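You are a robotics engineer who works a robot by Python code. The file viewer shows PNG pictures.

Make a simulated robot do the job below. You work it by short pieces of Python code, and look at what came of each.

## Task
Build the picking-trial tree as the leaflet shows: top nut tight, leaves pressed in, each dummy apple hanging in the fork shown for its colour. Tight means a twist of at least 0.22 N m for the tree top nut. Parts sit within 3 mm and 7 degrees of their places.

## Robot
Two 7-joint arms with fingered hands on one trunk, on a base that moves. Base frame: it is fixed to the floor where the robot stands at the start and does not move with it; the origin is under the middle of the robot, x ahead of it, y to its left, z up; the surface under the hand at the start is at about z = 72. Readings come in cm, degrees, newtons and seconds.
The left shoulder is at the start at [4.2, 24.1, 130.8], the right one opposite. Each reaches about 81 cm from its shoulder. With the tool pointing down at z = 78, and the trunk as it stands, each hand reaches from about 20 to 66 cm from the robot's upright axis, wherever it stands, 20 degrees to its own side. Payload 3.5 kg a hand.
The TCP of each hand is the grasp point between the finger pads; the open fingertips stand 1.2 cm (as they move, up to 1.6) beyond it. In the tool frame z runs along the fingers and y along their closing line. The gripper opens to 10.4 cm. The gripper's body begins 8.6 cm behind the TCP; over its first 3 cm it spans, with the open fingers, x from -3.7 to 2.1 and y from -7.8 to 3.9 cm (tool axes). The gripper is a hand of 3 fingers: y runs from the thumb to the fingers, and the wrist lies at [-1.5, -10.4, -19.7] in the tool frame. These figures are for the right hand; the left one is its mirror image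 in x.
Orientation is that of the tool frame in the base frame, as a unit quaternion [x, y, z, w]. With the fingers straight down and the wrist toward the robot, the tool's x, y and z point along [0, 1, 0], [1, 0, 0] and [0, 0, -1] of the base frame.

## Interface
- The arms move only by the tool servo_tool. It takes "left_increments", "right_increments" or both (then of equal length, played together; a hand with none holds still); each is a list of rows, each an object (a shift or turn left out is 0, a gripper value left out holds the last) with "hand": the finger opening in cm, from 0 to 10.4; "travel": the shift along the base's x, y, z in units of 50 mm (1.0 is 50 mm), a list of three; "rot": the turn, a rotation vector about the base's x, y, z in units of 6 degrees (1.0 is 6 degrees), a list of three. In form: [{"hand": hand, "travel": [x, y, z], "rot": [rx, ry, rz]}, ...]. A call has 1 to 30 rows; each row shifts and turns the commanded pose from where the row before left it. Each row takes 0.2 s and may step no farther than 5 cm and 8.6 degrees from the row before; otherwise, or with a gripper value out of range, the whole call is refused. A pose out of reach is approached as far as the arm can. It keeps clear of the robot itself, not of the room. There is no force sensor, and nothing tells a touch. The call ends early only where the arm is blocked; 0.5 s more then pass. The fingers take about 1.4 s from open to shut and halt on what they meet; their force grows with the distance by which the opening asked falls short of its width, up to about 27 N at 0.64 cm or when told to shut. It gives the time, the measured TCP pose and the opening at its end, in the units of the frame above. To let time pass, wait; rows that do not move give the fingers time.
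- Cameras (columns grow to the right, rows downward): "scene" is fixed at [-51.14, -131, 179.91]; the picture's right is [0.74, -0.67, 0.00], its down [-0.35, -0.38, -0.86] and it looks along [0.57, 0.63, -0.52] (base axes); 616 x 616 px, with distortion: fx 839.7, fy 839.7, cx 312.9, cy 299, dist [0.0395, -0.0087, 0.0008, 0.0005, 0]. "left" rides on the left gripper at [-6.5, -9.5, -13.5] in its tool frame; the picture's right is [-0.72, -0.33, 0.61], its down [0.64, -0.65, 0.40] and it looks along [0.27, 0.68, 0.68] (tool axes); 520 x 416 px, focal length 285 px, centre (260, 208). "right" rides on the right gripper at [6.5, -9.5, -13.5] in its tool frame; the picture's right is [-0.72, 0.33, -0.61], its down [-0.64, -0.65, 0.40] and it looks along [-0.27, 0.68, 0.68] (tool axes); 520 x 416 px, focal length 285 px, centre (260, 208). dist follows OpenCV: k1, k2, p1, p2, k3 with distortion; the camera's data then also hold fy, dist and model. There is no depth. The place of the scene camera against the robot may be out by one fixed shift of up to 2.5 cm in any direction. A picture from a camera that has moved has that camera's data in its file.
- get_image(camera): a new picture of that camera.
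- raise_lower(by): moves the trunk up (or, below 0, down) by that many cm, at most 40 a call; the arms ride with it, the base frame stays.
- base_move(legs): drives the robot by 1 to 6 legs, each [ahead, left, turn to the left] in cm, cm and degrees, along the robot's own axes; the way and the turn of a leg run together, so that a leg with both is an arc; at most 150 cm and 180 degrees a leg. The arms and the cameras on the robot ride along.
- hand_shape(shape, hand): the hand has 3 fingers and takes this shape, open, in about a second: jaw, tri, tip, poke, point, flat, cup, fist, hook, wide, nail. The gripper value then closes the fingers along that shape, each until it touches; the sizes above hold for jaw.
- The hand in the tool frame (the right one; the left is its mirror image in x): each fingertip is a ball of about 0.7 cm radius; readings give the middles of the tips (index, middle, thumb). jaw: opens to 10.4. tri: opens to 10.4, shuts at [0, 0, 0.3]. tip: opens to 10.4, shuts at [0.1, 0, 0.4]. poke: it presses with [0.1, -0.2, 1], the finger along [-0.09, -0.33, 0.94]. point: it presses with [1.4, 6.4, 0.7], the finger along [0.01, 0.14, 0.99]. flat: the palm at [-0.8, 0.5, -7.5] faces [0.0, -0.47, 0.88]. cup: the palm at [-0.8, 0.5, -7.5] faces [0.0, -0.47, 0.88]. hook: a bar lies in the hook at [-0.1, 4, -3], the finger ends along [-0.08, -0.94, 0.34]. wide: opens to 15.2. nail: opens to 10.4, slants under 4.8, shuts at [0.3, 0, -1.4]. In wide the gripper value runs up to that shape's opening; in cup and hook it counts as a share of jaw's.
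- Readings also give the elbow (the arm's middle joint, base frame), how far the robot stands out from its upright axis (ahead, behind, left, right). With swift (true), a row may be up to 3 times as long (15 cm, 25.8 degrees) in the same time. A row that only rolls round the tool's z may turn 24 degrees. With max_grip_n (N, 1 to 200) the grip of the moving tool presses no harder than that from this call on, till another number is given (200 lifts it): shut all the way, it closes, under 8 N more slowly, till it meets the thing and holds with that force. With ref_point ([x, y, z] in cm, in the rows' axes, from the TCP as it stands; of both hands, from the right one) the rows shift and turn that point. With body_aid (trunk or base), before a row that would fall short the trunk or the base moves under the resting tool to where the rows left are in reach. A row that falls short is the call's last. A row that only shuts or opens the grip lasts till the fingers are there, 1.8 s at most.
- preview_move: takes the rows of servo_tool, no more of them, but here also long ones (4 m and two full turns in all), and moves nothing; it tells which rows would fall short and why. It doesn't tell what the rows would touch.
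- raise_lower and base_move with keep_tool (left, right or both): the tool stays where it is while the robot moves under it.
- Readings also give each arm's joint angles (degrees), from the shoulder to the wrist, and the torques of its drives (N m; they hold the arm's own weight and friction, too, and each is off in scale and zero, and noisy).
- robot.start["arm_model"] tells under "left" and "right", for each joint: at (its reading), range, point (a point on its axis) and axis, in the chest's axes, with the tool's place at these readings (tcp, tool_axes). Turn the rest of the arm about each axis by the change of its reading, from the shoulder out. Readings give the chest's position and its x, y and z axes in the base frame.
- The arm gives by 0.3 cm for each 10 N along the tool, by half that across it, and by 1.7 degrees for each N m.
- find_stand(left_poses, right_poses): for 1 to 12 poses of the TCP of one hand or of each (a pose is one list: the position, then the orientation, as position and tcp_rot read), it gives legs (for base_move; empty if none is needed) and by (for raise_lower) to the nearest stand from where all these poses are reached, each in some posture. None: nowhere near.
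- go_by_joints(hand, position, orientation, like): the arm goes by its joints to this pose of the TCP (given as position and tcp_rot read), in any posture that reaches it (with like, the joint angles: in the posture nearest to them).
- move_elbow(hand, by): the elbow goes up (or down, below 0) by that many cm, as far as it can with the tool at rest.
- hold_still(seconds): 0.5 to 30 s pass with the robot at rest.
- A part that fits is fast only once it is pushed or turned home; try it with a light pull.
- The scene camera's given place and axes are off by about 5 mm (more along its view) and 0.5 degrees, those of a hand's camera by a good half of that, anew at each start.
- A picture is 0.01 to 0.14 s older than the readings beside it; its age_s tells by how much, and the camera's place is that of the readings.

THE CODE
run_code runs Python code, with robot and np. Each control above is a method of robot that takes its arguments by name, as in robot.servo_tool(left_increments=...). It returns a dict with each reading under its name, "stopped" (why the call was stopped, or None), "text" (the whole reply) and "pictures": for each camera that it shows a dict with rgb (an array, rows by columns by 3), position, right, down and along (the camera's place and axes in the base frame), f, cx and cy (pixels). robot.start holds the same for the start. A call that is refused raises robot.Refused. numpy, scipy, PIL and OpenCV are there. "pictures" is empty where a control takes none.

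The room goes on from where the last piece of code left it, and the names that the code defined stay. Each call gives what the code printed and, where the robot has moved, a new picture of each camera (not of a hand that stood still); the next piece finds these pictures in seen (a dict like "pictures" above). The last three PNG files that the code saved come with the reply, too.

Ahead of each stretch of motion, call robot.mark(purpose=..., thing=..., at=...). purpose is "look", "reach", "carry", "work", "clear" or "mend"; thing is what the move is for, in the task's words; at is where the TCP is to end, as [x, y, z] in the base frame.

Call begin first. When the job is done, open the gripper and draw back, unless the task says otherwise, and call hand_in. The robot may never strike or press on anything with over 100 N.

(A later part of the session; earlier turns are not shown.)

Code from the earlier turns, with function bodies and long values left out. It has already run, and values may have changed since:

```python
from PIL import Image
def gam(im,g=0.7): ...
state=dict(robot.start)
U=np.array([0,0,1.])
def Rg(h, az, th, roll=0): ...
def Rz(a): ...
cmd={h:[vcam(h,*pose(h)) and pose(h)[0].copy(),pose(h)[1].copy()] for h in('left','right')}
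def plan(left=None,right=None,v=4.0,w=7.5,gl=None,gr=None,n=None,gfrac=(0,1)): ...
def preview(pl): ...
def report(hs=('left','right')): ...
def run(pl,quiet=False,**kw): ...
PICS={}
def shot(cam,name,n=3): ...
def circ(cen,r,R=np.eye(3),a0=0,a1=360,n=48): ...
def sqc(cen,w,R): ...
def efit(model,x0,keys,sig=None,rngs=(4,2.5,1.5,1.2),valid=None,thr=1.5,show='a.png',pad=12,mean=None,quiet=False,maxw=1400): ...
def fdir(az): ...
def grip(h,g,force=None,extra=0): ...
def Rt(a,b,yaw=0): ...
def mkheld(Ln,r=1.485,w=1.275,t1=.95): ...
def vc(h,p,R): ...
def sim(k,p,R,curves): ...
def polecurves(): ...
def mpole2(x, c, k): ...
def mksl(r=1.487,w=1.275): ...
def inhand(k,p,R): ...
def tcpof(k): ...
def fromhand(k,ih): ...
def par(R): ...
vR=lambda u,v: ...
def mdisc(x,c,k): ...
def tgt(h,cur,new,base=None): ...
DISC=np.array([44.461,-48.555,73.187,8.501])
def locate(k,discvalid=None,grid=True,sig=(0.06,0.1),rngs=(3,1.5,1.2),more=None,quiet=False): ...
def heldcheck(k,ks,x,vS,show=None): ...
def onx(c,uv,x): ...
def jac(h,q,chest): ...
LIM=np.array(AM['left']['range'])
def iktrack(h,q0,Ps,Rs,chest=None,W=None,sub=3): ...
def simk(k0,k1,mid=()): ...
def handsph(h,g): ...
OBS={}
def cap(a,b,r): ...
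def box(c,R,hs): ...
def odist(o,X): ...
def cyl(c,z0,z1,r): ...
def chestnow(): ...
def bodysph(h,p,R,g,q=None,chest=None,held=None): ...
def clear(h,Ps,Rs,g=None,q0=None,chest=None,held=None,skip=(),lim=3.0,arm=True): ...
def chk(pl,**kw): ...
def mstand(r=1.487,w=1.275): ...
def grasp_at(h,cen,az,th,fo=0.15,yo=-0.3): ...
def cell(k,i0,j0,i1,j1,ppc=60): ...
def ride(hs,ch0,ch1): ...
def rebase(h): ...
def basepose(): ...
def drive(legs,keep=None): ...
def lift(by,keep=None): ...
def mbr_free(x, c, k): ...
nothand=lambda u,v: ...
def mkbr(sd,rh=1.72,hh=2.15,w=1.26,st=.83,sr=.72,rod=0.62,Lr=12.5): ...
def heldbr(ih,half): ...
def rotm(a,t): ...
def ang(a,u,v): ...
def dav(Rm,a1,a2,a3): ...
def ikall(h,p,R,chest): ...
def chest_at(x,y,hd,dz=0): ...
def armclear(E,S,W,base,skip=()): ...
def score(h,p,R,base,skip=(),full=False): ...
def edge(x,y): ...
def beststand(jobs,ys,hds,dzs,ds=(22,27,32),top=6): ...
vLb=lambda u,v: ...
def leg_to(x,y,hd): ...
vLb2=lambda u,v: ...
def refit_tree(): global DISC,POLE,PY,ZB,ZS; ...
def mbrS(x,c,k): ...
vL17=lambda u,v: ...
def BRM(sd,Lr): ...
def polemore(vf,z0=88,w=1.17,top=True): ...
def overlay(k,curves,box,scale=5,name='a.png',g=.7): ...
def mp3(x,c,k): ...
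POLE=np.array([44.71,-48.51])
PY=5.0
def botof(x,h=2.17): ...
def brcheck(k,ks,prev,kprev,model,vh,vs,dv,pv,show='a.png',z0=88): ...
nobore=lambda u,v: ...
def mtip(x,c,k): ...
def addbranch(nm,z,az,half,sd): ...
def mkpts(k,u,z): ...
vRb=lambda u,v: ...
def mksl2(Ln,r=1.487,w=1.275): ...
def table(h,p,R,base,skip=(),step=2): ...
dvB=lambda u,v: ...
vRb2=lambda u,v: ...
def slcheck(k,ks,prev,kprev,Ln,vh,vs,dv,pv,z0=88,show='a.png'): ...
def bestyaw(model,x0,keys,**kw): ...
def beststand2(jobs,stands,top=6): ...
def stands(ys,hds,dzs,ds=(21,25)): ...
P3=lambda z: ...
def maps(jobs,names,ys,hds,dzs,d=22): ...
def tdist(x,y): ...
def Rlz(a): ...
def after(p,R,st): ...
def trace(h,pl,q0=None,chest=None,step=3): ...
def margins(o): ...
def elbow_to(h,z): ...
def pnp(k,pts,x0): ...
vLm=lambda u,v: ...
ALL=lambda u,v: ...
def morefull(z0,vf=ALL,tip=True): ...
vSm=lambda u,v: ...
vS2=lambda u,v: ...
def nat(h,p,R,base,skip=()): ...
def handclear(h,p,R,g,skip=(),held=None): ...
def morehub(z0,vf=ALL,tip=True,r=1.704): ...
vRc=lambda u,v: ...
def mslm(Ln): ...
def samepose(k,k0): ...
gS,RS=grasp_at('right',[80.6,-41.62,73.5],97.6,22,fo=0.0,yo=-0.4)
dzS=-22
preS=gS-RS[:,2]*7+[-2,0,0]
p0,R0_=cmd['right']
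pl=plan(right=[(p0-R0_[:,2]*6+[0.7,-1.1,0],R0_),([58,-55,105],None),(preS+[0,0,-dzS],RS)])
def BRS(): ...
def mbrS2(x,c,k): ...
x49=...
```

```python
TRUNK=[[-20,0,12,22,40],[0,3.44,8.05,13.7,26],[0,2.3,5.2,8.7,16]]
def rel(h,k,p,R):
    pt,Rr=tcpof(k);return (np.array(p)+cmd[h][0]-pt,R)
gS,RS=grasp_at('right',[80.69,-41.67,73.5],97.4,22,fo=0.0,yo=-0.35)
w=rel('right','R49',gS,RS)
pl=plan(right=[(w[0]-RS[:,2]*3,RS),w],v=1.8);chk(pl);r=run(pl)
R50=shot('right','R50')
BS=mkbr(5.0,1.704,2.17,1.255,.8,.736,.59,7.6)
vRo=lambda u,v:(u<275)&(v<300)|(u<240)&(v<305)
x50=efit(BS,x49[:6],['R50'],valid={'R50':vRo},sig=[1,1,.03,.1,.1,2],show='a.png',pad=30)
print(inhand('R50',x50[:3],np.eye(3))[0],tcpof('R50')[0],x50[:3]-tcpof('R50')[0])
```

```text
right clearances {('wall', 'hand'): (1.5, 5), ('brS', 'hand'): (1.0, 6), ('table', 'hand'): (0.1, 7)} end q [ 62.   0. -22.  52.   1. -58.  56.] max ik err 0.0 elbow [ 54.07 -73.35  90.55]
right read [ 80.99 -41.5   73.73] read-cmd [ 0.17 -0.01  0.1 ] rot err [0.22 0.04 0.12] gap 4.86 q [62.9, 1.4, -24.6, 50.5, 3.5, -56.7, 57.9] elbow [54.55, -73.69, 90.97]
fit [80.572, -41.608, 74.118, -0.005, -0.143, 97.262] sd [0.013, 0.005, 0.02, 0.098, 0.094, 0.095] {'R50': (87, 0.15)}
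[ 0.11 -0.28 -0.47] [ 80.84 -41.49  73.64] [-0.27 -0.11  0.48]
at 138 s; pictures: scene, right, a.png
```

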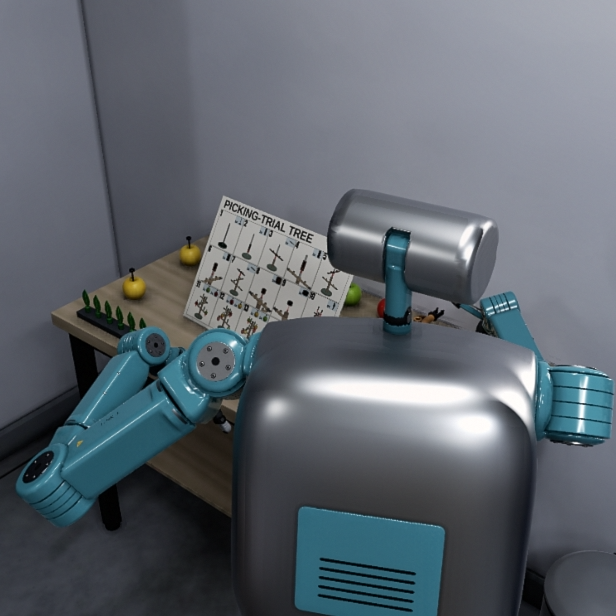

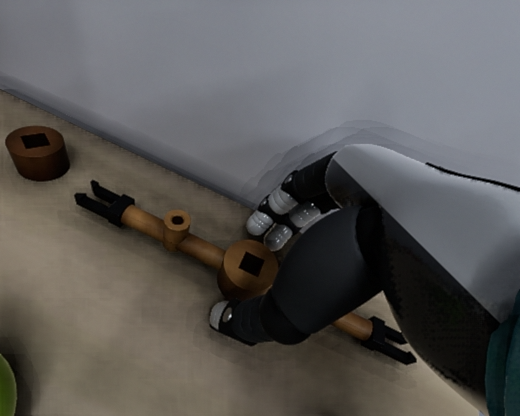

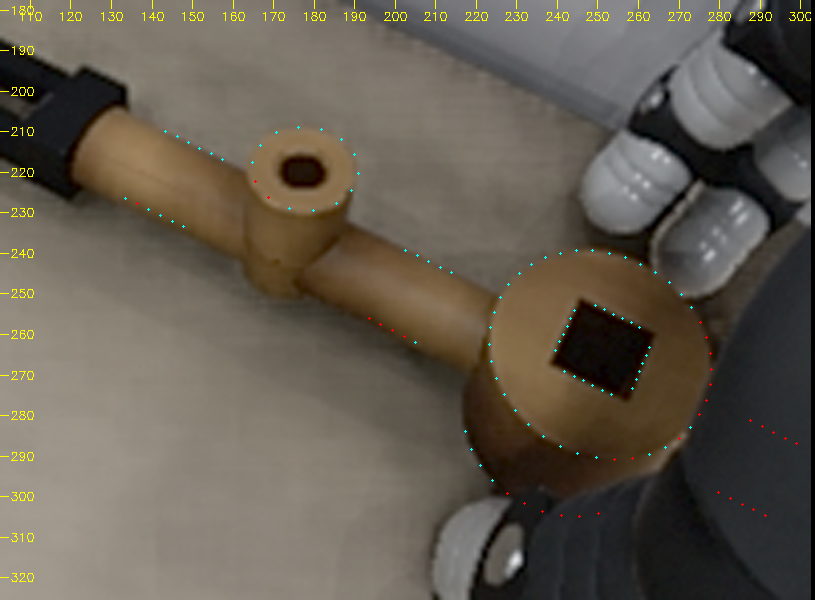

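```python
r=grip('right',0,12)
R51=shot('right','R51')
vRs=lambda u,v:((u<268)&(v<281)|(u<222)&(v<292))&~((u>243)&(v<249))|((u>345)&(u<375)&(v>315))
x51=efit(BS,x50,['R51'],valid={'R51':vRs},sig=[1,1,.1,3,3,3],show='a.png',pad=30,rngs=(5,3,1.5,1.2))
ihS=inhand('R51',x51[:3],Rt(*x51[3:]));hbS=heldbr(ihS,11.3);del OBS['brS']
robot.mark(purpose='carry',thing='short branch',at=[45,-48.5,101.9])
p0,R0_=cmd['right']
r=run(plan(right=[(p0+[-0.3,0,3],None),(p0+[-2.5,-2,7],None)],v=2.5));r=lift(22)
R52=shot('right','R52')
p,R=fromhand('R52',ihS);print(p,par(R))
x52=efit(BS,[*p,*par(R)],['R52'],valid={'R52':vRs},sig=[1,1,.2,3,3,3],show='b.png',pad=30,rngs=(5,3,1.5,1.2))
```

```text
right gap 3.06 tips [[0.57, 2.16, 0.37], [-1.04, 1.97, 0.39], [0.01, -2.45, 0.3]] stopped None t 139.2
fit [80.574, -41.585, 74.185, 0.329, -1.625, 97.52] sd [0.021, 0.006, 0.035, 0.575, 0.296, 0.331] {'R51': (74, 0.2)}
right read [ 78.41 -43.66  80.58] read-cmd [ 0.09 -0.17 -0.05] rot err [0.15 0.13 0.06] gap 2.77 q [61.7, 9.6, -31.5, 73.5, 10.5, -74.3, 63.6] elbow [56.18, -77.17, 90.27]
trunk None [13.91, -73.87, 131.09] 3.3709362098973648 [-40.6, 34.8] t 144.2
left read [ 20.84 -33.03 104.03] read-cmd [ 0.05 -0.14 -0.01] rot err [-0.16 -0.15  0.12] gap 5.84 q [-19.8, 52.3, 24.1, 126.0, 89.5, -70.5, 2.0] elbow [-16.58, -36.13, 114.14]
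right read [ 78.4  -43.51 102.46] read-cmd [ 0.08 -0.02 -0.17] rot err [-0.26  0.01  0.13] gap 2.8 q [62.5, -3.5, -14.5, 41.9, -0.6, -59.5, 50.4] elbow [50.34, -74.1, 118.09]
[ 78.18 -43.64 103.  ] [np.float64(-0.06571958182154802), np.float64(-1.655802944746702), np.float64(97.68177430318148)]
fit [78.311, -43.768, 103.06, 2.818, 0.917, 97.543] sd [0.019, 0.006, 0.03, 0.567, 0.293, 0.34] {'R52': (72, 0.12)}
at 144 s; pictures: scene, right, left, a.png, b.png
```

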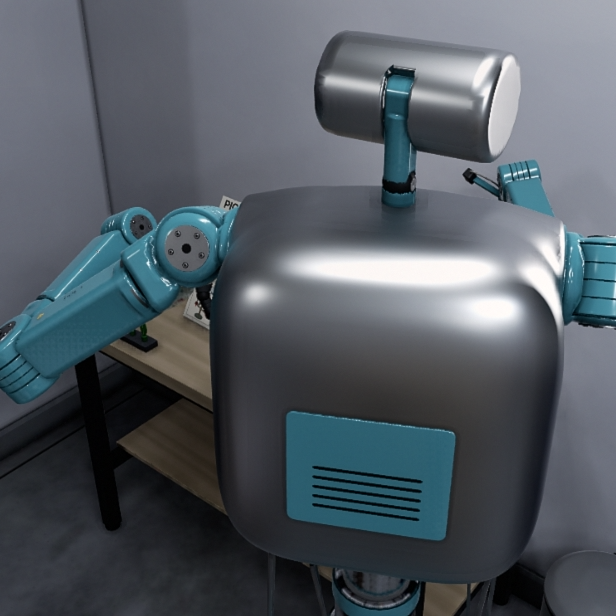

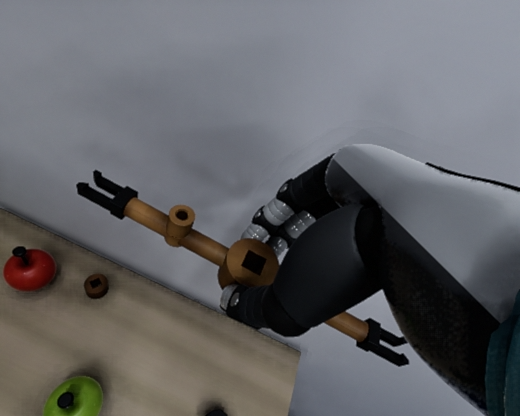

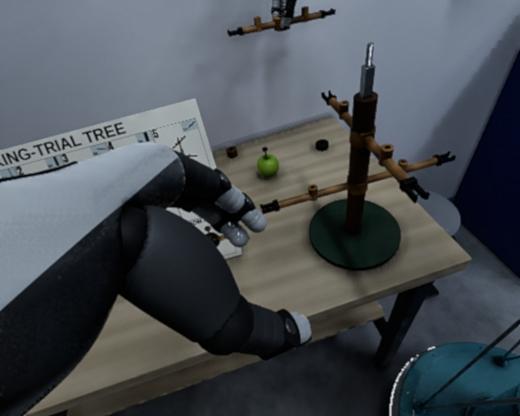

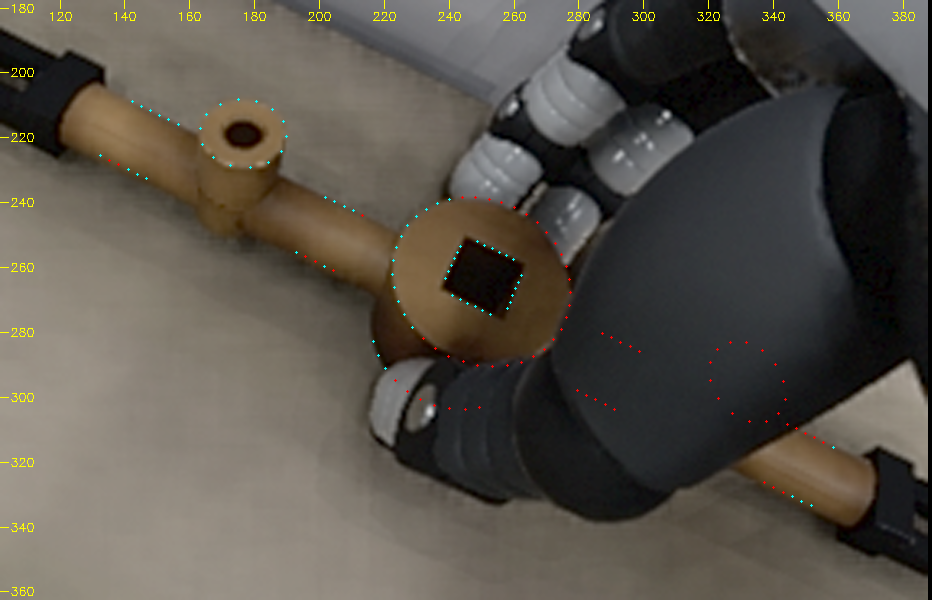

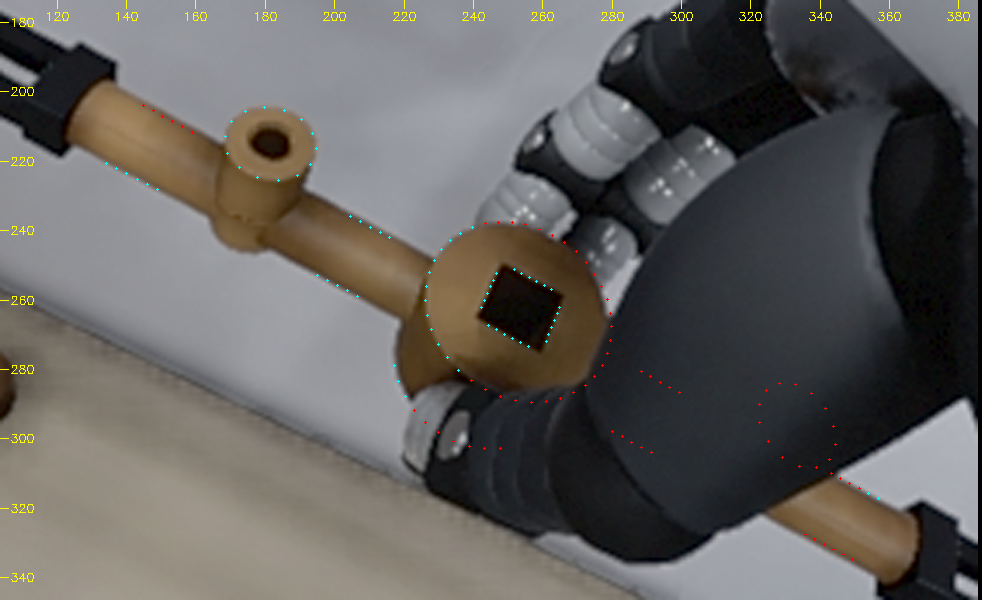

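```python
import inspect
print(state.keys())
print(OBS.keys())
report()
print(x52, cmd)
```

```text
dict_keys(['stopped', 'text', 't', 'left_position', 'left_tcp_rot', 'left_finger_gap', 'left_shape', 'left_fingertips', 'left_joint angles', 'left_joint torques', 'left_elbow', 'right_position', 'right_tcp_rot', 'right_finger_gap', 'right_shape', 'right_fingertips', 'right_joint angles', 'right_joint torques', 'right_elbow', 'trunk travel left (down, up)', 'robot x, y, heading', 'stands out', 'chest position', 'chest axes', 'pictures', 'arm_model', "left joints allow a turn about the tool's z of", "right joints allow a turn about the tool's z of"])
dict_keys(['table', 'wall', 'leaflet', 'leaffoot', 'strut', 'pole', 'disc', 'trunk', 'red1', 'red1_s', 'green1', 'green1_s', 'yel1', 'yel1_s', 'yel2', 'yel2_s', 'red2', 'red2_s', 'green2', 'green2_s', 'slD', 'nut', 'holder', 't1', 't1s0', 't1s1', 'cab', 'sill', 't2', 't2s0', 't2s1'])
left read [ 20.84 -33.03 104.03] read-cmd [ 0.05 -0.14 -0.01] rot err [-0.16 -0.15  0.12] gap 5.84 q [-19.8, 52.3, 24.1, 126.0, 89.5, -70.5, 2.0] elbow [-16.58, -36.13, 114.14]
right read [ 78.4  -43.51 102.46] read-cmd [ 0.08 -0.02 -0.17] rot err [-0.26  0.01  0.13] gap 2.8 q [62.5, -3.5, -14.5, 41.9, -0.6, -59.5, 50.4] elbow [50.34, -74.1, 118.09]
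[ 78.31 -43.77 103.06   2.82   0.92  97.54] {'left': [array([ 20.79, -32.89, 104.04]), array([[-0.19,  0.98,  0.11],
       [ 0.85,  0.22, -0.49],
       [-0.5 ,  0.  , -0.87]])], 'right': [array([ 78.32, -43.49, 102.63]), array([[-0.12,  0.99, -0.05],
       [ 0.92,  0.13,  0.37],
       [ 0.37, -0.  , -0.93]])]}
at 144 s; pictures: none, as the robot has not moved
```

```python
cur=rel('right','R52',*botof(x52))
print(cur[0],par(cur[1]))
Rtar=Rz(PY+90)
hov=tgt('right',cur,(np.array([*POLE,107.4])-3.5*fdir(95),Rtar))
fin=tgt('right',cur,(np.array([*POLE,100.15]),Rtar))
print(hov,fin)
mid=(np.array([62,-52,108.5]),hov[1])
pl=plan(right=[mid,hov],v=3.5)
print(len(pl['right']['rows']))
trace('right',pl,step=2)
qh=clear('right',pl['right']['P'],pl['right']['R'],held=hbS)
preview(pl)
table('right',*fin,(*basepose(),0),skip=('pole','trunk'))
```

```text
[ 78.12 -43.57 101.06] [np.float64(2.8183033653927407), np.float64(0.9173960795569568), np.float64(97.54310338659316)]
(array([ 45.2 , -51.85, 108.96]), array([[-0.08,  1.  , -0.02],
       [ 0.94,  0.08,  0.33],
       [ 0.33,  0.01, -0.94]])) (array([ 44.89, -48.36, 101.71]), array([[-0.08,  1.  , -0.02],
       [ 0.94,  0.08,  0.33],
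       [ 0.33,  0.01, -0.94]]))
13
   [ 78. -44. 103.] [ 60.  -3. -15.  49.  -1. -64.  51.] 0.0 [ 50. -75. 117.]
   [ 74. -47. 105.] [ 50.  -1. -15.  74.  -2. -79.  51.] 0.0 [ 48. -77. 112.]
   [ 68. -51. 107.] [ 42.  -0. -17.  94.  -5. -93.  52.] 0.0 [ 46. -79. 109.]
   [ 62. -52. 109.] [  37.   -2.  -22.  108.  -10. -103.   55.] 0.0 [ 44. -79. 107.]
   [ 55. -52. 109.] [  32.   -6.  -30.  117.  -16. -111.   59.] 0.0 [ 41. -79. 106.]
   [ 49. -52. 109.] [  28.  -10.  -39.  123.  -25. -115.   61.] 0.8 [ 37. -78. 105.]
   [ 45. -52. 109.] [  22.  -16.  -42.  124.  -34. -115.   57.] 0.5 [ 33. -77. 105.]
right clearances {('pole', 'held'): (0.6, 13), ('pole', 'hand'): (2.4, 13)} end q [  22.  -16.  -42.  124.  -34. -115.   57.] max ik err 0.95 elbow [ 32.81 -77.35 104.74]
every row is in reach
right fingertips at the last pose, as now bent (base frame): [[47.2, -51.1, 108.7], [47.4, -52.7, 108.2], [43.1, -52.1, 108.6]]
   [  20.  -10.  -47.  113.  -30. -105.   72.] mg 10.0 E [ 34. -80. 103.] cl 1.3
   [ 127.  -19. -140.  113. -115.   55.   -1.] mg 4.0 E [ 43. -68. 144.] cl 6.3
   [ 121.  -13. -136.  113. -118.   62.   -5.] mg 10.0 E [ 46. -69. 142.] cl 7.8
   [ 115.   -8. -131.  113. -121.   70.  -10.] mg 15.0 E [ 49. -70. 140.] cl 9.3
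   [ 109.   -3. -125.  113. -125.   77.  -15.] mg 20.0 E [ 52. -71. 137.] cl 9.7
   [ 102.    2. -120.  113. -129.   84.  -20.] mg 25.0 E [ 53. -73. 134.] cl 9.7
   [  95.    5. -113.  113. -134.   90.  -26.] mg 25.0 E [ 55. -74. 130.] cl 9.7
   [  87.    8. -106.  113.   41.  -96.  148.] mg 19.0 E [ 55. -75. 127.] cl 9.7
   [  79.   10.  -99.  113.   34. -102.  141.] mg 13.0 E [ 55. -76. 123.] cl 9.7
   [  71.   10.  -92.  113.   28. -106.  133.] mg 9.0 E [ 54. -77. 119.] cl 9.7
   [  63.   10.  -84.  113.   20. -109.  125.] mg 6.0 E [ 53. -78. 116.] cl 9.7
   [  55.    9.  -77.  113.   12. -112.  116.] mg 3.0 E [ 51. -79. 113.] cl 9.7
   [  47.    7.  -70.  113.    3. -113.  107.] mg 2.0 E [ 48. -80. 110.] cl 9.4
   [  40.    3.  -64.  113.   -6. -113.   98.] mg 2.0 E [ 45. -80. 107.] cl 8.2
   [  33.   -1.  -57.  113.  -14. -111.   88.] mg 4.0 E [ 42. -80. 105.] cl 6.3
   [  26.   -5.  -52.  113.  -22. -109.   80.] mg 6.0 E [ 38. -80. 104.] cl 4.3
at 144 s; pictures: scene
```

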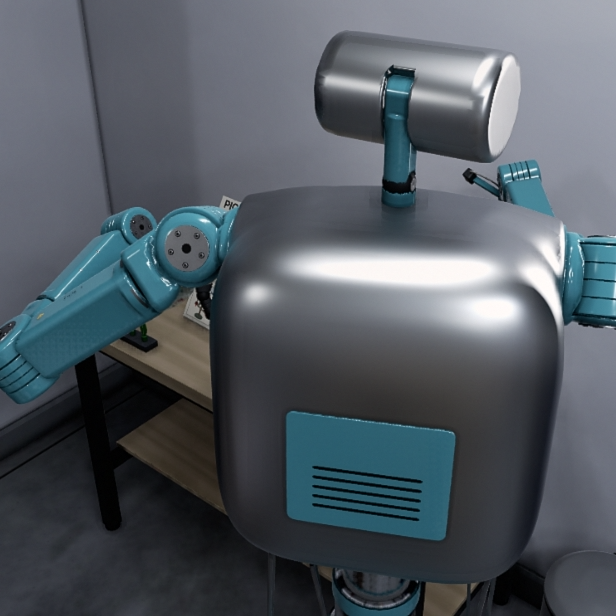

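```python
print(state['trunk travel left (down, up)'])
table('right',*cmd['right'],(*basepose(),0))
o=ikall('right',*cmd['right'],chestnow())
q,mg,E,S,W=o
for zt in (122,125,128,131):
    ok=(mg>5)&(q[:,5]<0)&(E[:,1]<-68)
    i=np.argmin(np.abs(E[:,2]-zt)+100*(~ok))
    print('start',q[i].round(0),E[i].round(0))
    pl=plan(right=[mid,hov,(fin[0]+U*7.2,fin[1]),fin],v=3.5)
    trace('right',pl,q0=q[i],step=3)
print(LIM)
```

```text
[-40.6, 34.8]
   [ 63.   1. -26.  46.   8. -62.  56.] mg 24.0 E [ 52. -75. 118.] cl 11.4
   [ 61.  -2. -16.  46.   1. -62.  52.] mg 21.0 E [ 51. -74. 117.] cl 10.6
   [ 61.  -6.  -7.  46.  -6. -62.  47.] mg 17.0 E [ 50. -73. 117.] cl 9.9
   [ 60. -10.   2.  46. -13. -61.  43.] mg 13.0 E [ 49. -72. 117.] cl 9.1
   [ 61. -13.  11.  46. -20. -60.  38.] mg 10.0 E [ 48. -71. 117.] cl 8.4
   [ 62. -17.  21.  46. -27. -58.  34.] mg 6.0 E [ 47. -70. 118.] cl 7.8
   [ 64. -20.  31.  46. -34. -56.  30.] mg 3.0 E [ 46. -69. 119.] cl 7.3
   [  99.  -23.  140.   46. -117.  -21.   16.] mg 0.0 E [ 47. -67. 132.] cl 7.9
   [ 100.    5. -144.   46.  -83.   28.  -88.] mg 3.0 E [ 55. -75. 132.] cl 13.2
   [  98.    8. -134.   46.   87.  -32.   92.] mg 13.0 E [ 56. -76. 131.] cl 13.7
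   [  95.   10. -125.   46.   79.  -36.   91.] mg 22.0 E [ 56. -76. 130.] cl 14.1
   [  92.   12. -115.   46.   71.  -40.   89.] mg 32.0 E [ 57. -77. 129.] cl 14.3
   [  88.   13. -105.   46.   64.  -43.   87.] mg 36.0 E [ 57. -78. 127.] cl 14.5
   [ 84.  14. -95.  46.  56. -47.  84.] mg 37.0 E [ 57. -78. 126.] cl 14.5
   [ 80.  14. -84.  46.  49. -50.  81.] mg 37.0 E [ 56. -78. 124.] cl 14.4
   [ 77.  13. -74.  46.  42. -53.  77.] mg 36.0 E [ 56. -78. 123.] cl 14.2
   [ 73.  12. -64.  46.  36. -56.  74.] mg 35.0 E [ 55. -78. 121.] cl 13.8
   [ 70.  10. -54.  46.  29. -58.  70.] mg 33.0 E [ 55. -77. 120.] cl 13.3
   [ 67.   7. -45.  46.  22. -60.  65.] mg 30.0 E [ 54. -77. 119.] cl 12.7
   [ 65.   5. -35.  46.  15. -61.  61.] mg 28.0 E [ 53. -76. 118.] cl 12.1
start [ 74.  10. -64.  42.  36. -54.  72.] [ 54. -77. 122.]
   [ 78. -44. 103.] [ 73.  13. -64.  49.  35. -57.  75.] 0.0 [ 55. -79. 121.]
   [ 71. -49. 106.] [ 68.  27. -64.  85.  32. -77.  89.] 0.0 [ 57. -86. 120.]
   [ 62. -52. 109.] [ 66.  29. -66. 109.  29. -96. 101.] 0.0 [ 57. -87. 120.]
   [ 51. -52. 109.] [  65.   20.  -70.  120.   26. -112.  112.] 0.0 [ 55. -83. 118.]
   [ 45. -48. 108.] [  72.    9.  -80.  116.   30. -115.  125.] 0.0 [ 54. -77. 120.]
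   [ 45. -48. 102.] [  66.   10.  -87.  112.   23. -107.  128.] 0.0 [ 53. -78. 117.]
start [ 82.  12. -89.  42.  54. -47.  80.] [ 56. -78. 125.]
   [ 78. -44. 103.] [ 83.  15. -90.  49.  52. -50.  84.] 0.0 [ 56. -79. 125.]
   [ 71. -49. 106.] [ 86.  30. -91.  85.  45. -66. 103.] 0.0 [ 59. -86. 127.]
   [ 62. -52. 109.] [ 88.  32. -92. 109.  43. -84. 117.] 0.0 [ 59. -88. 128.]
   [ 51. -52. 109.] [ 87.  24. -92. 120.  42. -99. 131.] 0.0 [ 58. -83. 128.]
   [ 45. -48. 108.] [  86.   10.  -92.  116.   43. -106.  138.] 0.0 [ 55. -76. 127.]
   [ 45. -48. 102.] [  80.    9. -100.  112.   34. -100.  140.] 0.0 [ 55. -77. 123.]
start [  89.   11. -109.   42.   69.  -41.   85.] [ 56. -77. 128.]
   [ 78. -44. 103.] [  91.   14. -111.   49.   66.  -42.   91.] 0.0 [ 56. -78. 129.]
   [ 71. -49. 106.] [ 100.   27. -114.   85.   54.  -56.  113.] 0.0 [ 59. -85. 133.]
   [ 62. -52. 109.] [ 105.   29. -113.  109.   51.  -72.  129.] 0.0 [ 59. -86. 136.]
   [ 51. -52. 109.] [ 105.   20. -110.  120.   52.  -85.  144.] 0.0 [ 58. -82. 136.]
   [ 45. -48. 108.] [ 103.    7. -107.  116.   55.  -92.  150.] 0.0 [ 54. -75. 135.]
   [ 45. -48. 102.] [  96.    4. -115.  112.   47.  -88.  154.] 0.0 [ 54. -74. 131.]
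start [  95.    7. -129.   42.   86.  -34.   88.] [ 55. -76. 130.]
   [ 78. -44. 103.] [  98.    9. -131.   49.   82.  -34.   95.] 0.0 [ 56. -77. 132.]
   [ 71. -49. 106.] [ 114.   18. -137.   85.   63.  -42.  124.] 0.0 [ 57. -82. 139.]
   [ 62. -52. 109.] [ 122.   19. -135.  109.   58.  -56.  141.] 0.0 [ 56. -83. 143.]
   [ 51. -52. 109.] [ 123.   10. -128.  120.   60.  -68.  156.] 0.0 [ 53. -79. 144.]
   [ 45. -48. 108.] [ 121.   -2. -122.  116.   66.  -73.  161.] 0.0 [ 50. -74. 144.]
   [ 45. -48. 102.] [ 112.   -6. -129.  112.   57.  -72.  167.] 0.0 [ 50. -71. 139.]
[[ -66.  170.]
 [ -23.  147.]
 [-147.  147.]
 [   2.  144.]
 [-164.  164.]
 [-115.  115.]
 [-172.  172.]]
at 144 s; pictures: none, as the robot has not moved
```

```python
b=basepose()
for dz in (6.5,10,15,20):
    ch=(np.array(state['chest position'])+U*dz,np.array(state['chest axes']).T)
    sv=cmd['right'];cmd['right']=[sv[0]+U*dz,sv[1]]
    pl=plan(right=[mid,hov,(fin[0]+U*7.2,fin[1]),fin],v=3.5)
    cmd['right']=sv
    print(dz);trace('right',pl,chest=ch,step=3)
    print(nat('right',*fin,(*b,dz),skip=('pole','trunk')))
```

```text
6.5
   [ 77. -44. 109.] [ 59.  -3. -15.  49.  -1. -63.  51.] 0.0 [ 50. -75. 123.]
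   [ 70. -49. 109.] [ 41.   0. -17.  84.  -4. -81.  53.] 0.0 [ 46. -79. 115.]
   [ 61. -52. 109.] [ 28.  -2. -23. 106. -13. -93.  57.] 0.0 [ 41. -82. 111.]
   [ 51. -52. 109.] [  20.   -6.  -35.  117.  -24. -101.   62.] 0.0 [ 35. -82. 110.]
   [ 45. -48. 108.] [  18.  -13.  -45.  112.  -32. -102.   69.] 0.0 [ 32. -80. 110.]
   [ 45. -48. 102.] [ 14.  -9. -45. 106. -31. -92.  75.] 0.0 [ 32. -83. 109.]
(23, array([  79.,    7., -112.,  105.,   33.,  -90.,  149.]))
10
   [ 78. -44. 112.] [ 59.  -3. -15.  48.  -1. -63.  51.] 0.0 [ 50. -75. 126.]
   [ 71. -49. 110.] [ 39.   0. -17.  81.  -5. -77.  53.] 0.0 [ 45. -80. 118.]
   [ 61. -52. 109.] [ 25.  -1. -23. 103. -14. -87.  58.] 0.0 [ 40. -83. 114.]
   [ 51. -52. 109.] [ 15.  -6. -34. 114. -25. -94.  63.] 0.0 [ 34. -83. 112.]
   [ 45. -48. 108.] [ 14. -12. -43. 109. -33. -95.  69.] 0.0 [ 31. -81. 113.]
   [ 45. -48. 102.] [ 10.  -9. -44. 101. -33. -84.  76.] 0.0 [ 30. -84. 112.]
(25, array([  70.,    8., -109.,  100.,   25.,  -90.,  144.]))
15
   [ 78. -44. 117.] [ 59.  -3. -15.  47.  -1. -62.  51.] 0.0 [ 50. -75. 131.]
   [ 72. -49. 112.] [ 39.   0. -17.  75.  -5. -70.  54.] 0.0 [ 45. -80. 123.]
   [ 62. -52. 109.] [ 22.  -1. -22.  95. -14. -77.  59.] 0.0 [ 39. -84. 118.]
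   [ 52. -52. 109.] [ 11.  -5. -32. 108. -26. -84.  65.] 0.0 [ 32. -85. 117.]
   [ 45. -48. 109.] [  8. -13. -41. 104. -36. -85.  71.] 0.0 [ 29. -83. 117.]
   [ 45. -48. 102.] [  7. -10. -41.  93. -36. -74.  79.] 0.0 [ 29. -84. 117.]
(30, array([  58.,    8., -104.,   91.,   15.,  -85.,  138.]))
20
   [ 77. -45. 120.] [ 55.  -2. -15.  52.  -2. -62.  51.] 0.0 [ 49. -76. 134.]
   [ 71. -49. 113.] [ 36.   0. -17.  72.  -6. -64.  55.] 0.0 [ 44. -81. 127.]
   [ 62. -52. 109.] [ 20.  -1. -22.  88. -16. -68.  62.] 0.0 [ 37. -84. 123.]
   [ 52. -52. 109.] [  7.  -6. -30. 101. -28. -74.  67.] 0.0 [ 31. -86. 121.]
   [ 45. -48. 109.] [  5. -13. -38.  96. -38. -75.  73.] 0.0 [ 27. -84. 122.]
   [ 45. -48. 102.] [  5. -12. -37.  83. -40. -64.  82.] 0.0 [ 28. -84. 122.]
(30, array([ 41.,   7., -90.,  80.,  -0., -79., 126.]))
at 144 s; pictures: none, as the robot has not moved
```

```python
robot.mark(purpose='carry',thing='short branch',at=[float(v) for v in fin[0]])
lift(8)
pl=plan(right=[(np.array([62,-51.5,109.6]),hov[1]),hov],v=3.5)
qh=clear('right',pl['right']['P'],pl['right']['R'],held=hbS)
r=robot.preview_move(right_increments=pl['right']['rows']);print(r['text'])
if 'every row is in reach' in r['text']:
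    run(pl)
    shot('right','R53');shot('left','L53')
    Image.fromarray(np.hstack([gam(PICS['R53']['rgb']),gam(PICS['L53']['rgb'])])).save('a.png')
```

```text
trunk None [13.19, -74.54, 139.1] 1.5471740673445704 [-48.6, 26.8] t 145.8
left read [ 20.92 -32.95 112.06] read-cmd [ 0.13 -0.06  0.02] rot err [-0.16 -0.15  0.12] gap 5.84 q [-18.8, 53.8, 21.0, 124.1, 89.5, -69.4, 2.3] elbow [-16.94, -35.59, 122.35]
right read [ 78.37 -43.65 110.39] read-cmd [ 0.05 -0.16 -0.24] rot err [-0.19 -0.08  0.18] gap 2.8 q [65.0, -7.0, -4.9, 32.0, -7.6, -54.3, 46.8] elbow [49.36, -73.3, 128.2]
right clearances {('pole', 'held'): (0.6, 13), ('pole', 'hand'): (2.4, 13)} end q [  6. -17. -37. 118. -38. -95.  57.] max ik err 0.0 elbow [ 26.59 -81.79 110.94]
every row is in reach
right fingertips at the last pose, as now bent (base frame): [[47.2, -51.1, 108.7], [47.4, -52.7, 108.2], [43.1, -52.1, 108.6]]
right read [ 45.41 -51.95 108.83] read-cmd [ 0.21 -0.1  -0.13] rot err [-0.04  0.04  0.06] gap 2.64 q [28.3, 4.8, -55.9, 117.5, -12.9, -109.3, 87.5] elbow [41.37, -84.01, 112.37]
at 149 s; pictures: scene, right, left, a.png
```

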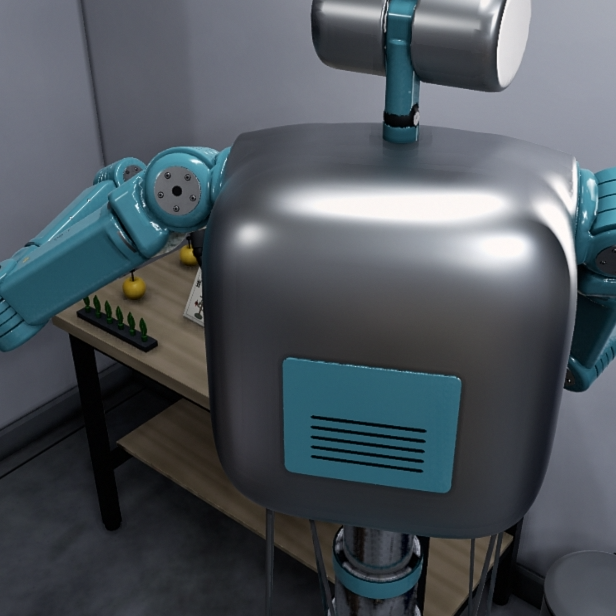

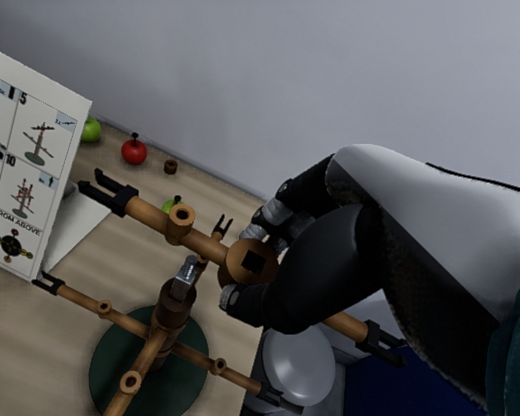

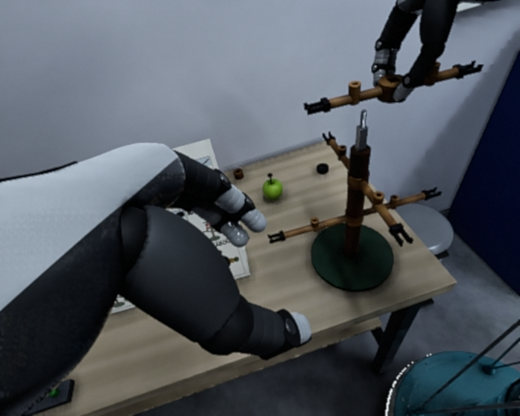

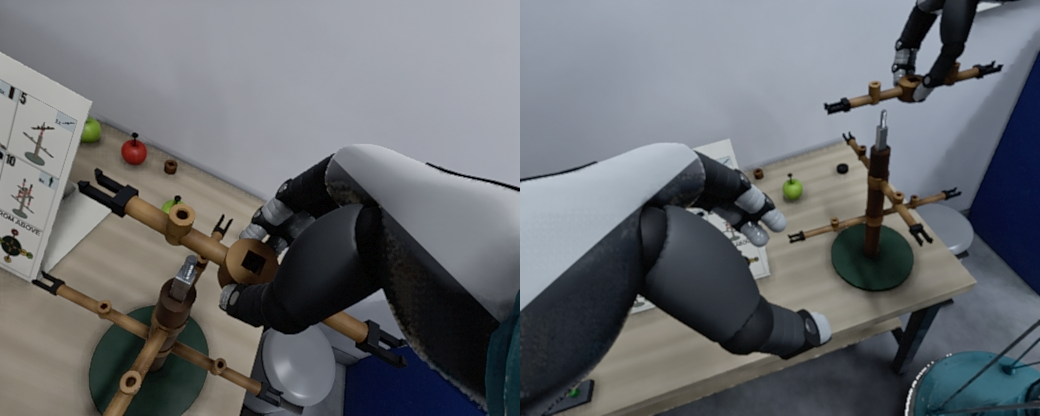

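```python
vR=lambda u,v:(u<215)|(v>345)&(u<240)
locate('R53',lambda u,v:(u<235)&(v>300)&(v<412),more=morehub(100.15,vf=lambda u,v:(u<212),r=1.487))
locate('L53',lambda u,v:(u>305),grid=False,more=morehub(100.15,r=1.487),sig=(0.1,0.15))
ih=inhand('R52',x52[:3],Rt(*x52[3:6]))
p,R=fromhand('R53',ih);x0=np.r_[p,par(R)];print(x0)
x53=efit(BS,x0,['R53'],valid={'R53':vRs},sig=[.3,.3,.3,3,3,3])
cs=[circ([*POLE,100.15],1.487)[0],circ([*POLE,106.36],.335)[0],sqc([*POLE,104],1.18,Rz(PY)),circ(DISC[:3],DISC[3])[0]]
overlay('R53',cs,(80,220,260,416),4,'b.png')
overlay('L53',cs,(290,40,500,300),3,'c.png')
```

```text
locate R53 [-0.08 -0.03 -0.08  0.03  0.05 -0.12] [65, 76, 27, 21, 10] med 0.11
locate L53 [ 0.13 -0.19  0.22 -0.08  0.02 -0.07] [103, 39, 12, 13] med 0.28
[ 45.1  -52.08 109.42   0.26   0.14  94.92]
fit [45.088, -52.072, 109.417, 1.262, -1.613, 94.491] sd [0.02, 0.005, 0.03, 0.555, 0.334, 0.334] {'R53': (76, 0.18)}
at 149 s; pictures: a.png, b.png, c.png
```

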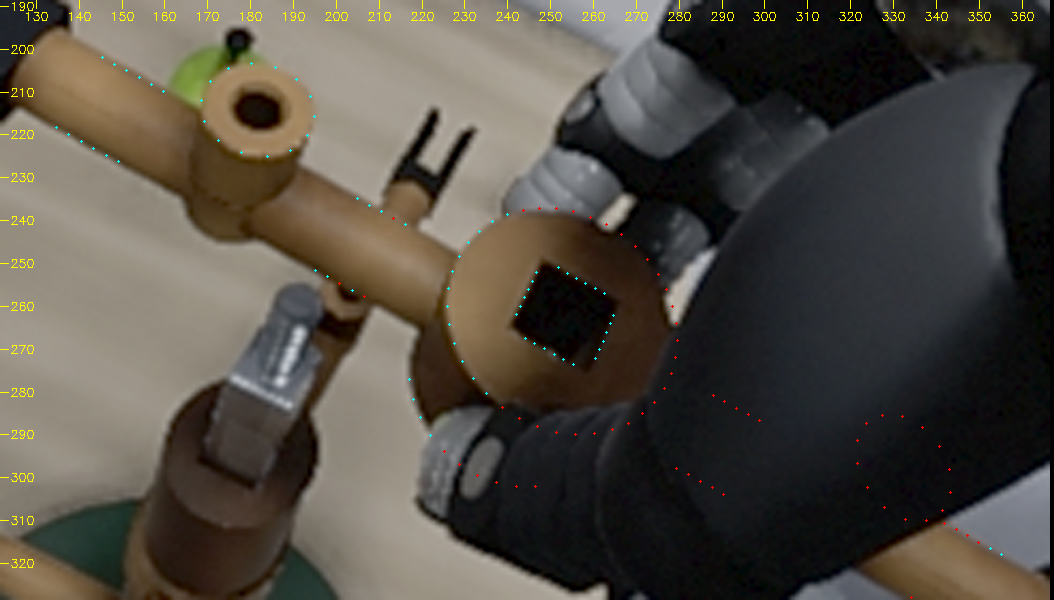

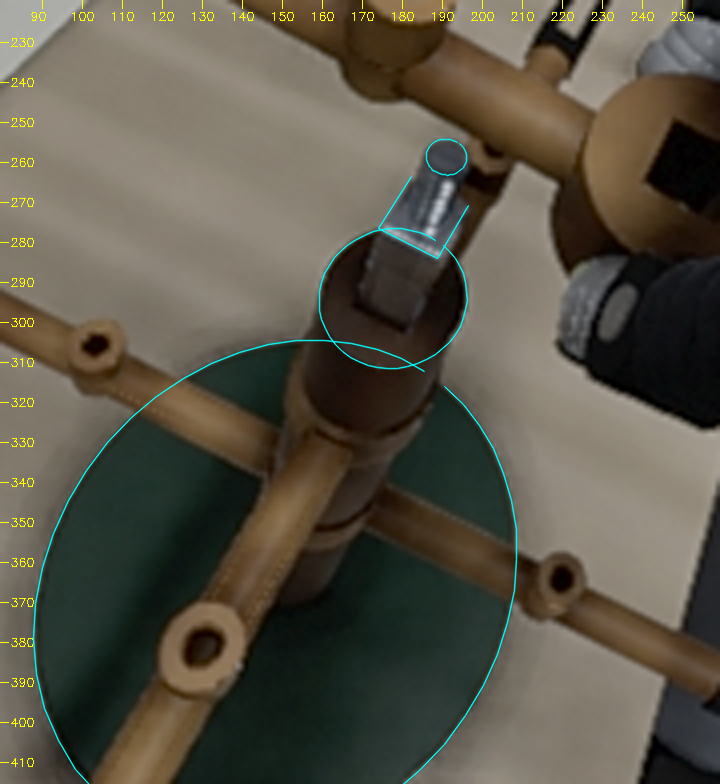

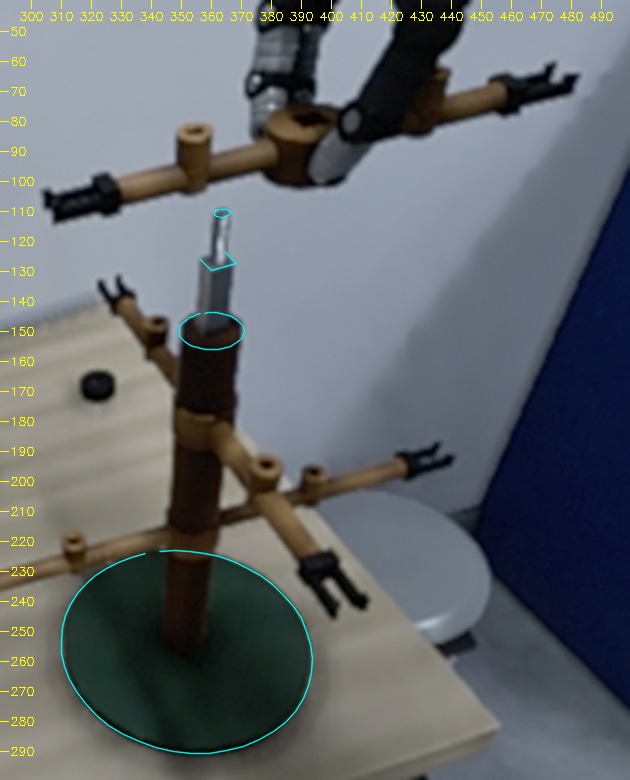

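```python
vL=lambda u,v:((u<385)&(v>80))|(u>438)
x53=efit(BS,x53,['R53','L53'],valid={'R53':vRs,'L53':vL},sig=[.3,.3,.3,3,3,3])
print(botof(x53)[0])
```

```text
fit [45.087, -52.069, 109.428, 0.758, -2.899, 93.86] sd [0.01, 0.004, 0.011, 0.139, 0.274, 0.122] {'R53': (69, 0.14), 'L53': (58, 0.19)}
[ 45.2  -52.04 107.26]
at 149 s; pictures: a.png
```

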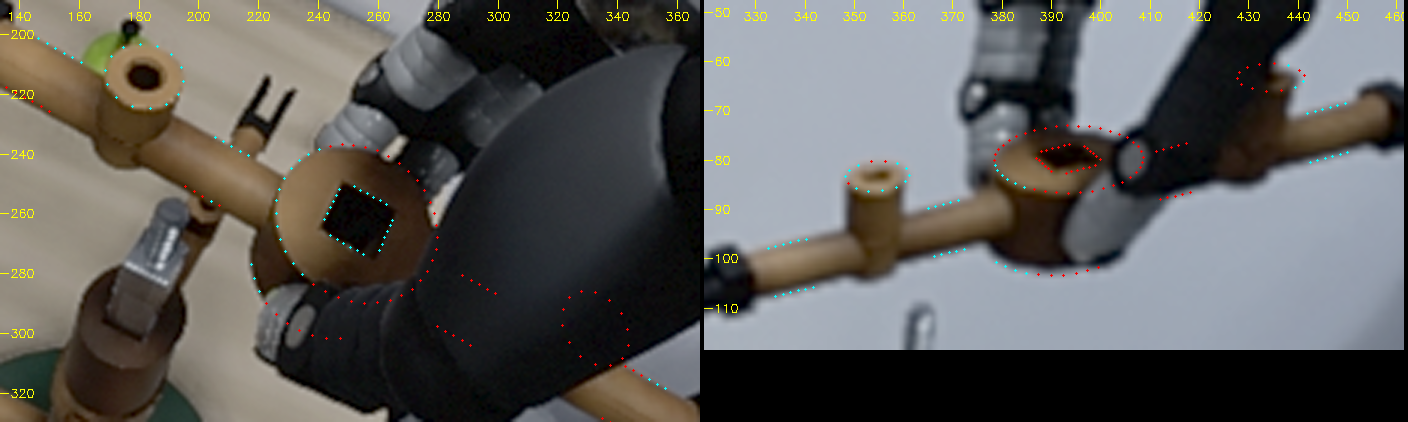

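```python
xx=x53.copy();xx[3:6]=[0.9,-2.2,94.1]
cur=botof(xx);base0=[c.copy() for c in cmd['right']]
w=[tgt('right',cur,(np.array([*POLE,z]),Rtar),base0) for z in (107.25,106.7,104.3)]
pl=plan(right=w,v=0.9)
print(len(pl['right']['rows']))
r=robot.preview_move(right_increments=pl['right']['rows']);print(r['text'])
run(pl)
shot('right','R54');shot('left','L54');samepose('L54','L53')
locate('R54',lambda u,v:(u<235)&(v>300)&(v<412))
ih=inhand('R53',x53[:3],Rt(*x53[3:6]));p,R=fromhand('R54',ih);x0=np.r_[p,par(R)];print(x0)
x54=efit(BS,x0,['R54','L54'],valid={'R54':vRs,'L54':lambda u,v:(u<355)|(u>405)},sig=[.3,.3,.3,3,3,3])
print(botof(x54)[0])
```

```text
10
every row is in reach
right fingertips at the last pose, as now bent (base frame): [[46.8, -47.5, 105.7], [47.0, -49.1, 105.1], [42.7, -48.5, 105.7]]
right read [ 45.01 -48.25 105.84] read-cmd [ 0.21  0.04 -0.16] rot err [0.38 0.07 0.02] gap 2.69 q [28.6, 0.4, -55.6, 106.4, -12.4, -102.3, 88.4] elbow [39.97, -82.31, 112.92]
shift (0.5426307550610545, -0.04416253598996889)
locate R54 [ 0.07  0.01 -0.05 -0.   -0.02 -0.04] [100, 68] med 0.09
[ 44.72 -48.46 106.44   0.22  -0.75  94.6 ]
fit [44.768, -48.441, 106.484, 0.096, -0.359, 93.967] sd [0.01, 0.005, 0.013, 0.159, 0.276, 0.133] {'R54': (67, 0.14), 'L54': (61, 0.15)}
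[ 44.78 -48.44 104.31]
at 152 s; pictures: scene, right, a.png
```

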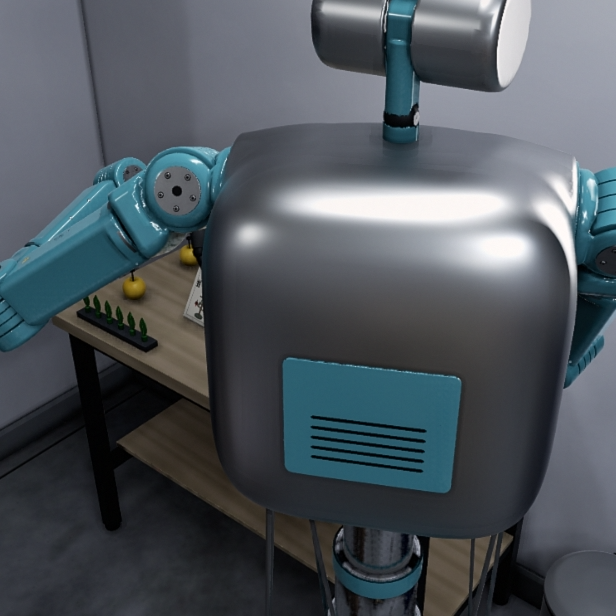

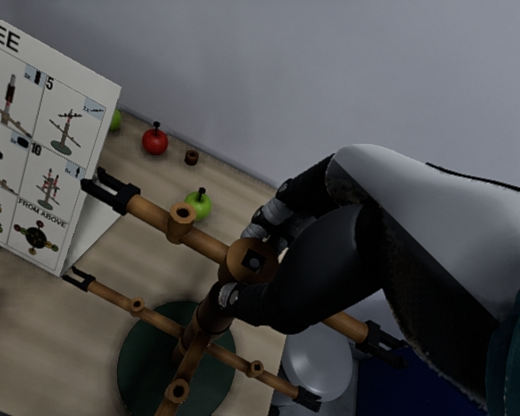

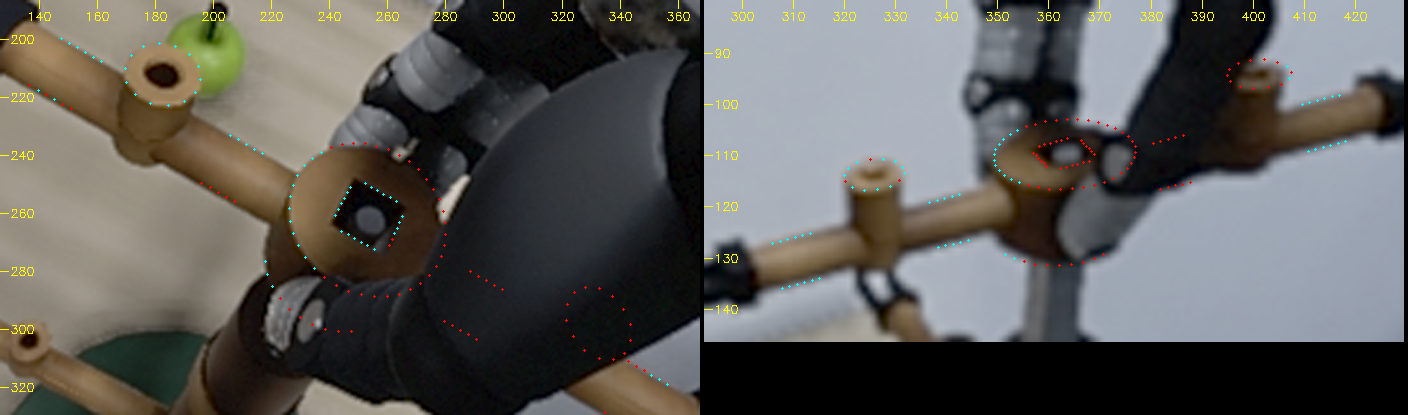

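```python
t=efit(mtip,[*POLE,106.36,.335],['R54'],sig=[.3,.3,.01,.02],rngs=(2.5,1.5,1.2),show='b.png')
print('tip',t[:2],'hub top',x54[:2],'diff',x54[:2]-t[:2])
x54r=efit(BS,x54,['R54'],valid={'R54':vRs},sig=[.3,.3,.03,3,3,3],show=None)
print(botof(x54r)[0])
```

```text
fit [44.77, -48.51, 106.36, 0.302] sd [0.009, 0.007, 0.01, 0.005] {'R54': (24, 0.07)}
tip [ 44.77 -48.51] hub top [ 44.77 -48.44] diff [-0.    0.07]
fit [44.766, -48.444, 106.479, 1.48, 0.244, 94.944] sd [0.014, 0.005, 0.022, 0.57, 0.313, 0.343] {'R54': (75, 0.26)}
[ 44.76 -48.39 104.31]
at 152 s; pictures: b.png
```

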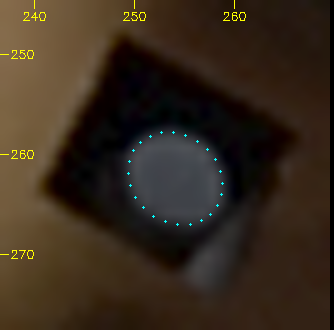

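```python
cur=(np.array([POLE[0]+0.025,POLE[1]+0.075,104.31]),Rt(0.3,-0.2,94.4));base0=[c.copy() for c in cmd['right']]
w=[tgt('right',cur,(np.array([*POLE,z]),Rtar),base0) for z in (104.2,103.3)]
pl=plan(right=w,v=0.35);run(pl)
shot('right','R55');shot('left','L55');samepose('L55','L53')
locate('R55',lambda u,v:(u<235)&(v>300)&(v<412))
ih=inhand('R54',x54[:3],Rt(*x54[3:6]));p,R=fromhand('R55',ih);x0=np.r_[p,par(R)];print(x0)
x55=efit(BS,x0,['R55','L55'],valid={'R55':vRs,'L55':lambda u,v:(u<355)|(u>403)},sig=[.3,.3,.3,3,3,3])
print(botof(x55)[0])
```

```text
right read [ 45.02 -48.44 104.91] read-cmd [ 0.24 -0.08 -0.08] rot err [ 0.26  0.06 -0.29] gap 2.67 q [27.8, 0.9, -55.7, 105.6, -12.1, -100.8, 88.4] elbow [39.68, -82.5, 112.81]
shift (0.5882206021557721, -0.05707564603495996)
locate R55 [-0.02  0.03 -0.09  0.02  0.11 -0.05] [99, 54] med 0.09
[ 44.77 -48.55 105.51  -0.25  -0.    94.48]
fit [44.823, -48.578, 105.478, 0.895, 0.782, 95.358] sd [0.012, 0.005, 0.015, 0.176, 0.298, 0.153] {'R55': (63, 0.21), 'L55': (62, 0.19)}
[ 44.79 -48.54 103.31]
at 153 s; pictures: scene, right, a.png
```

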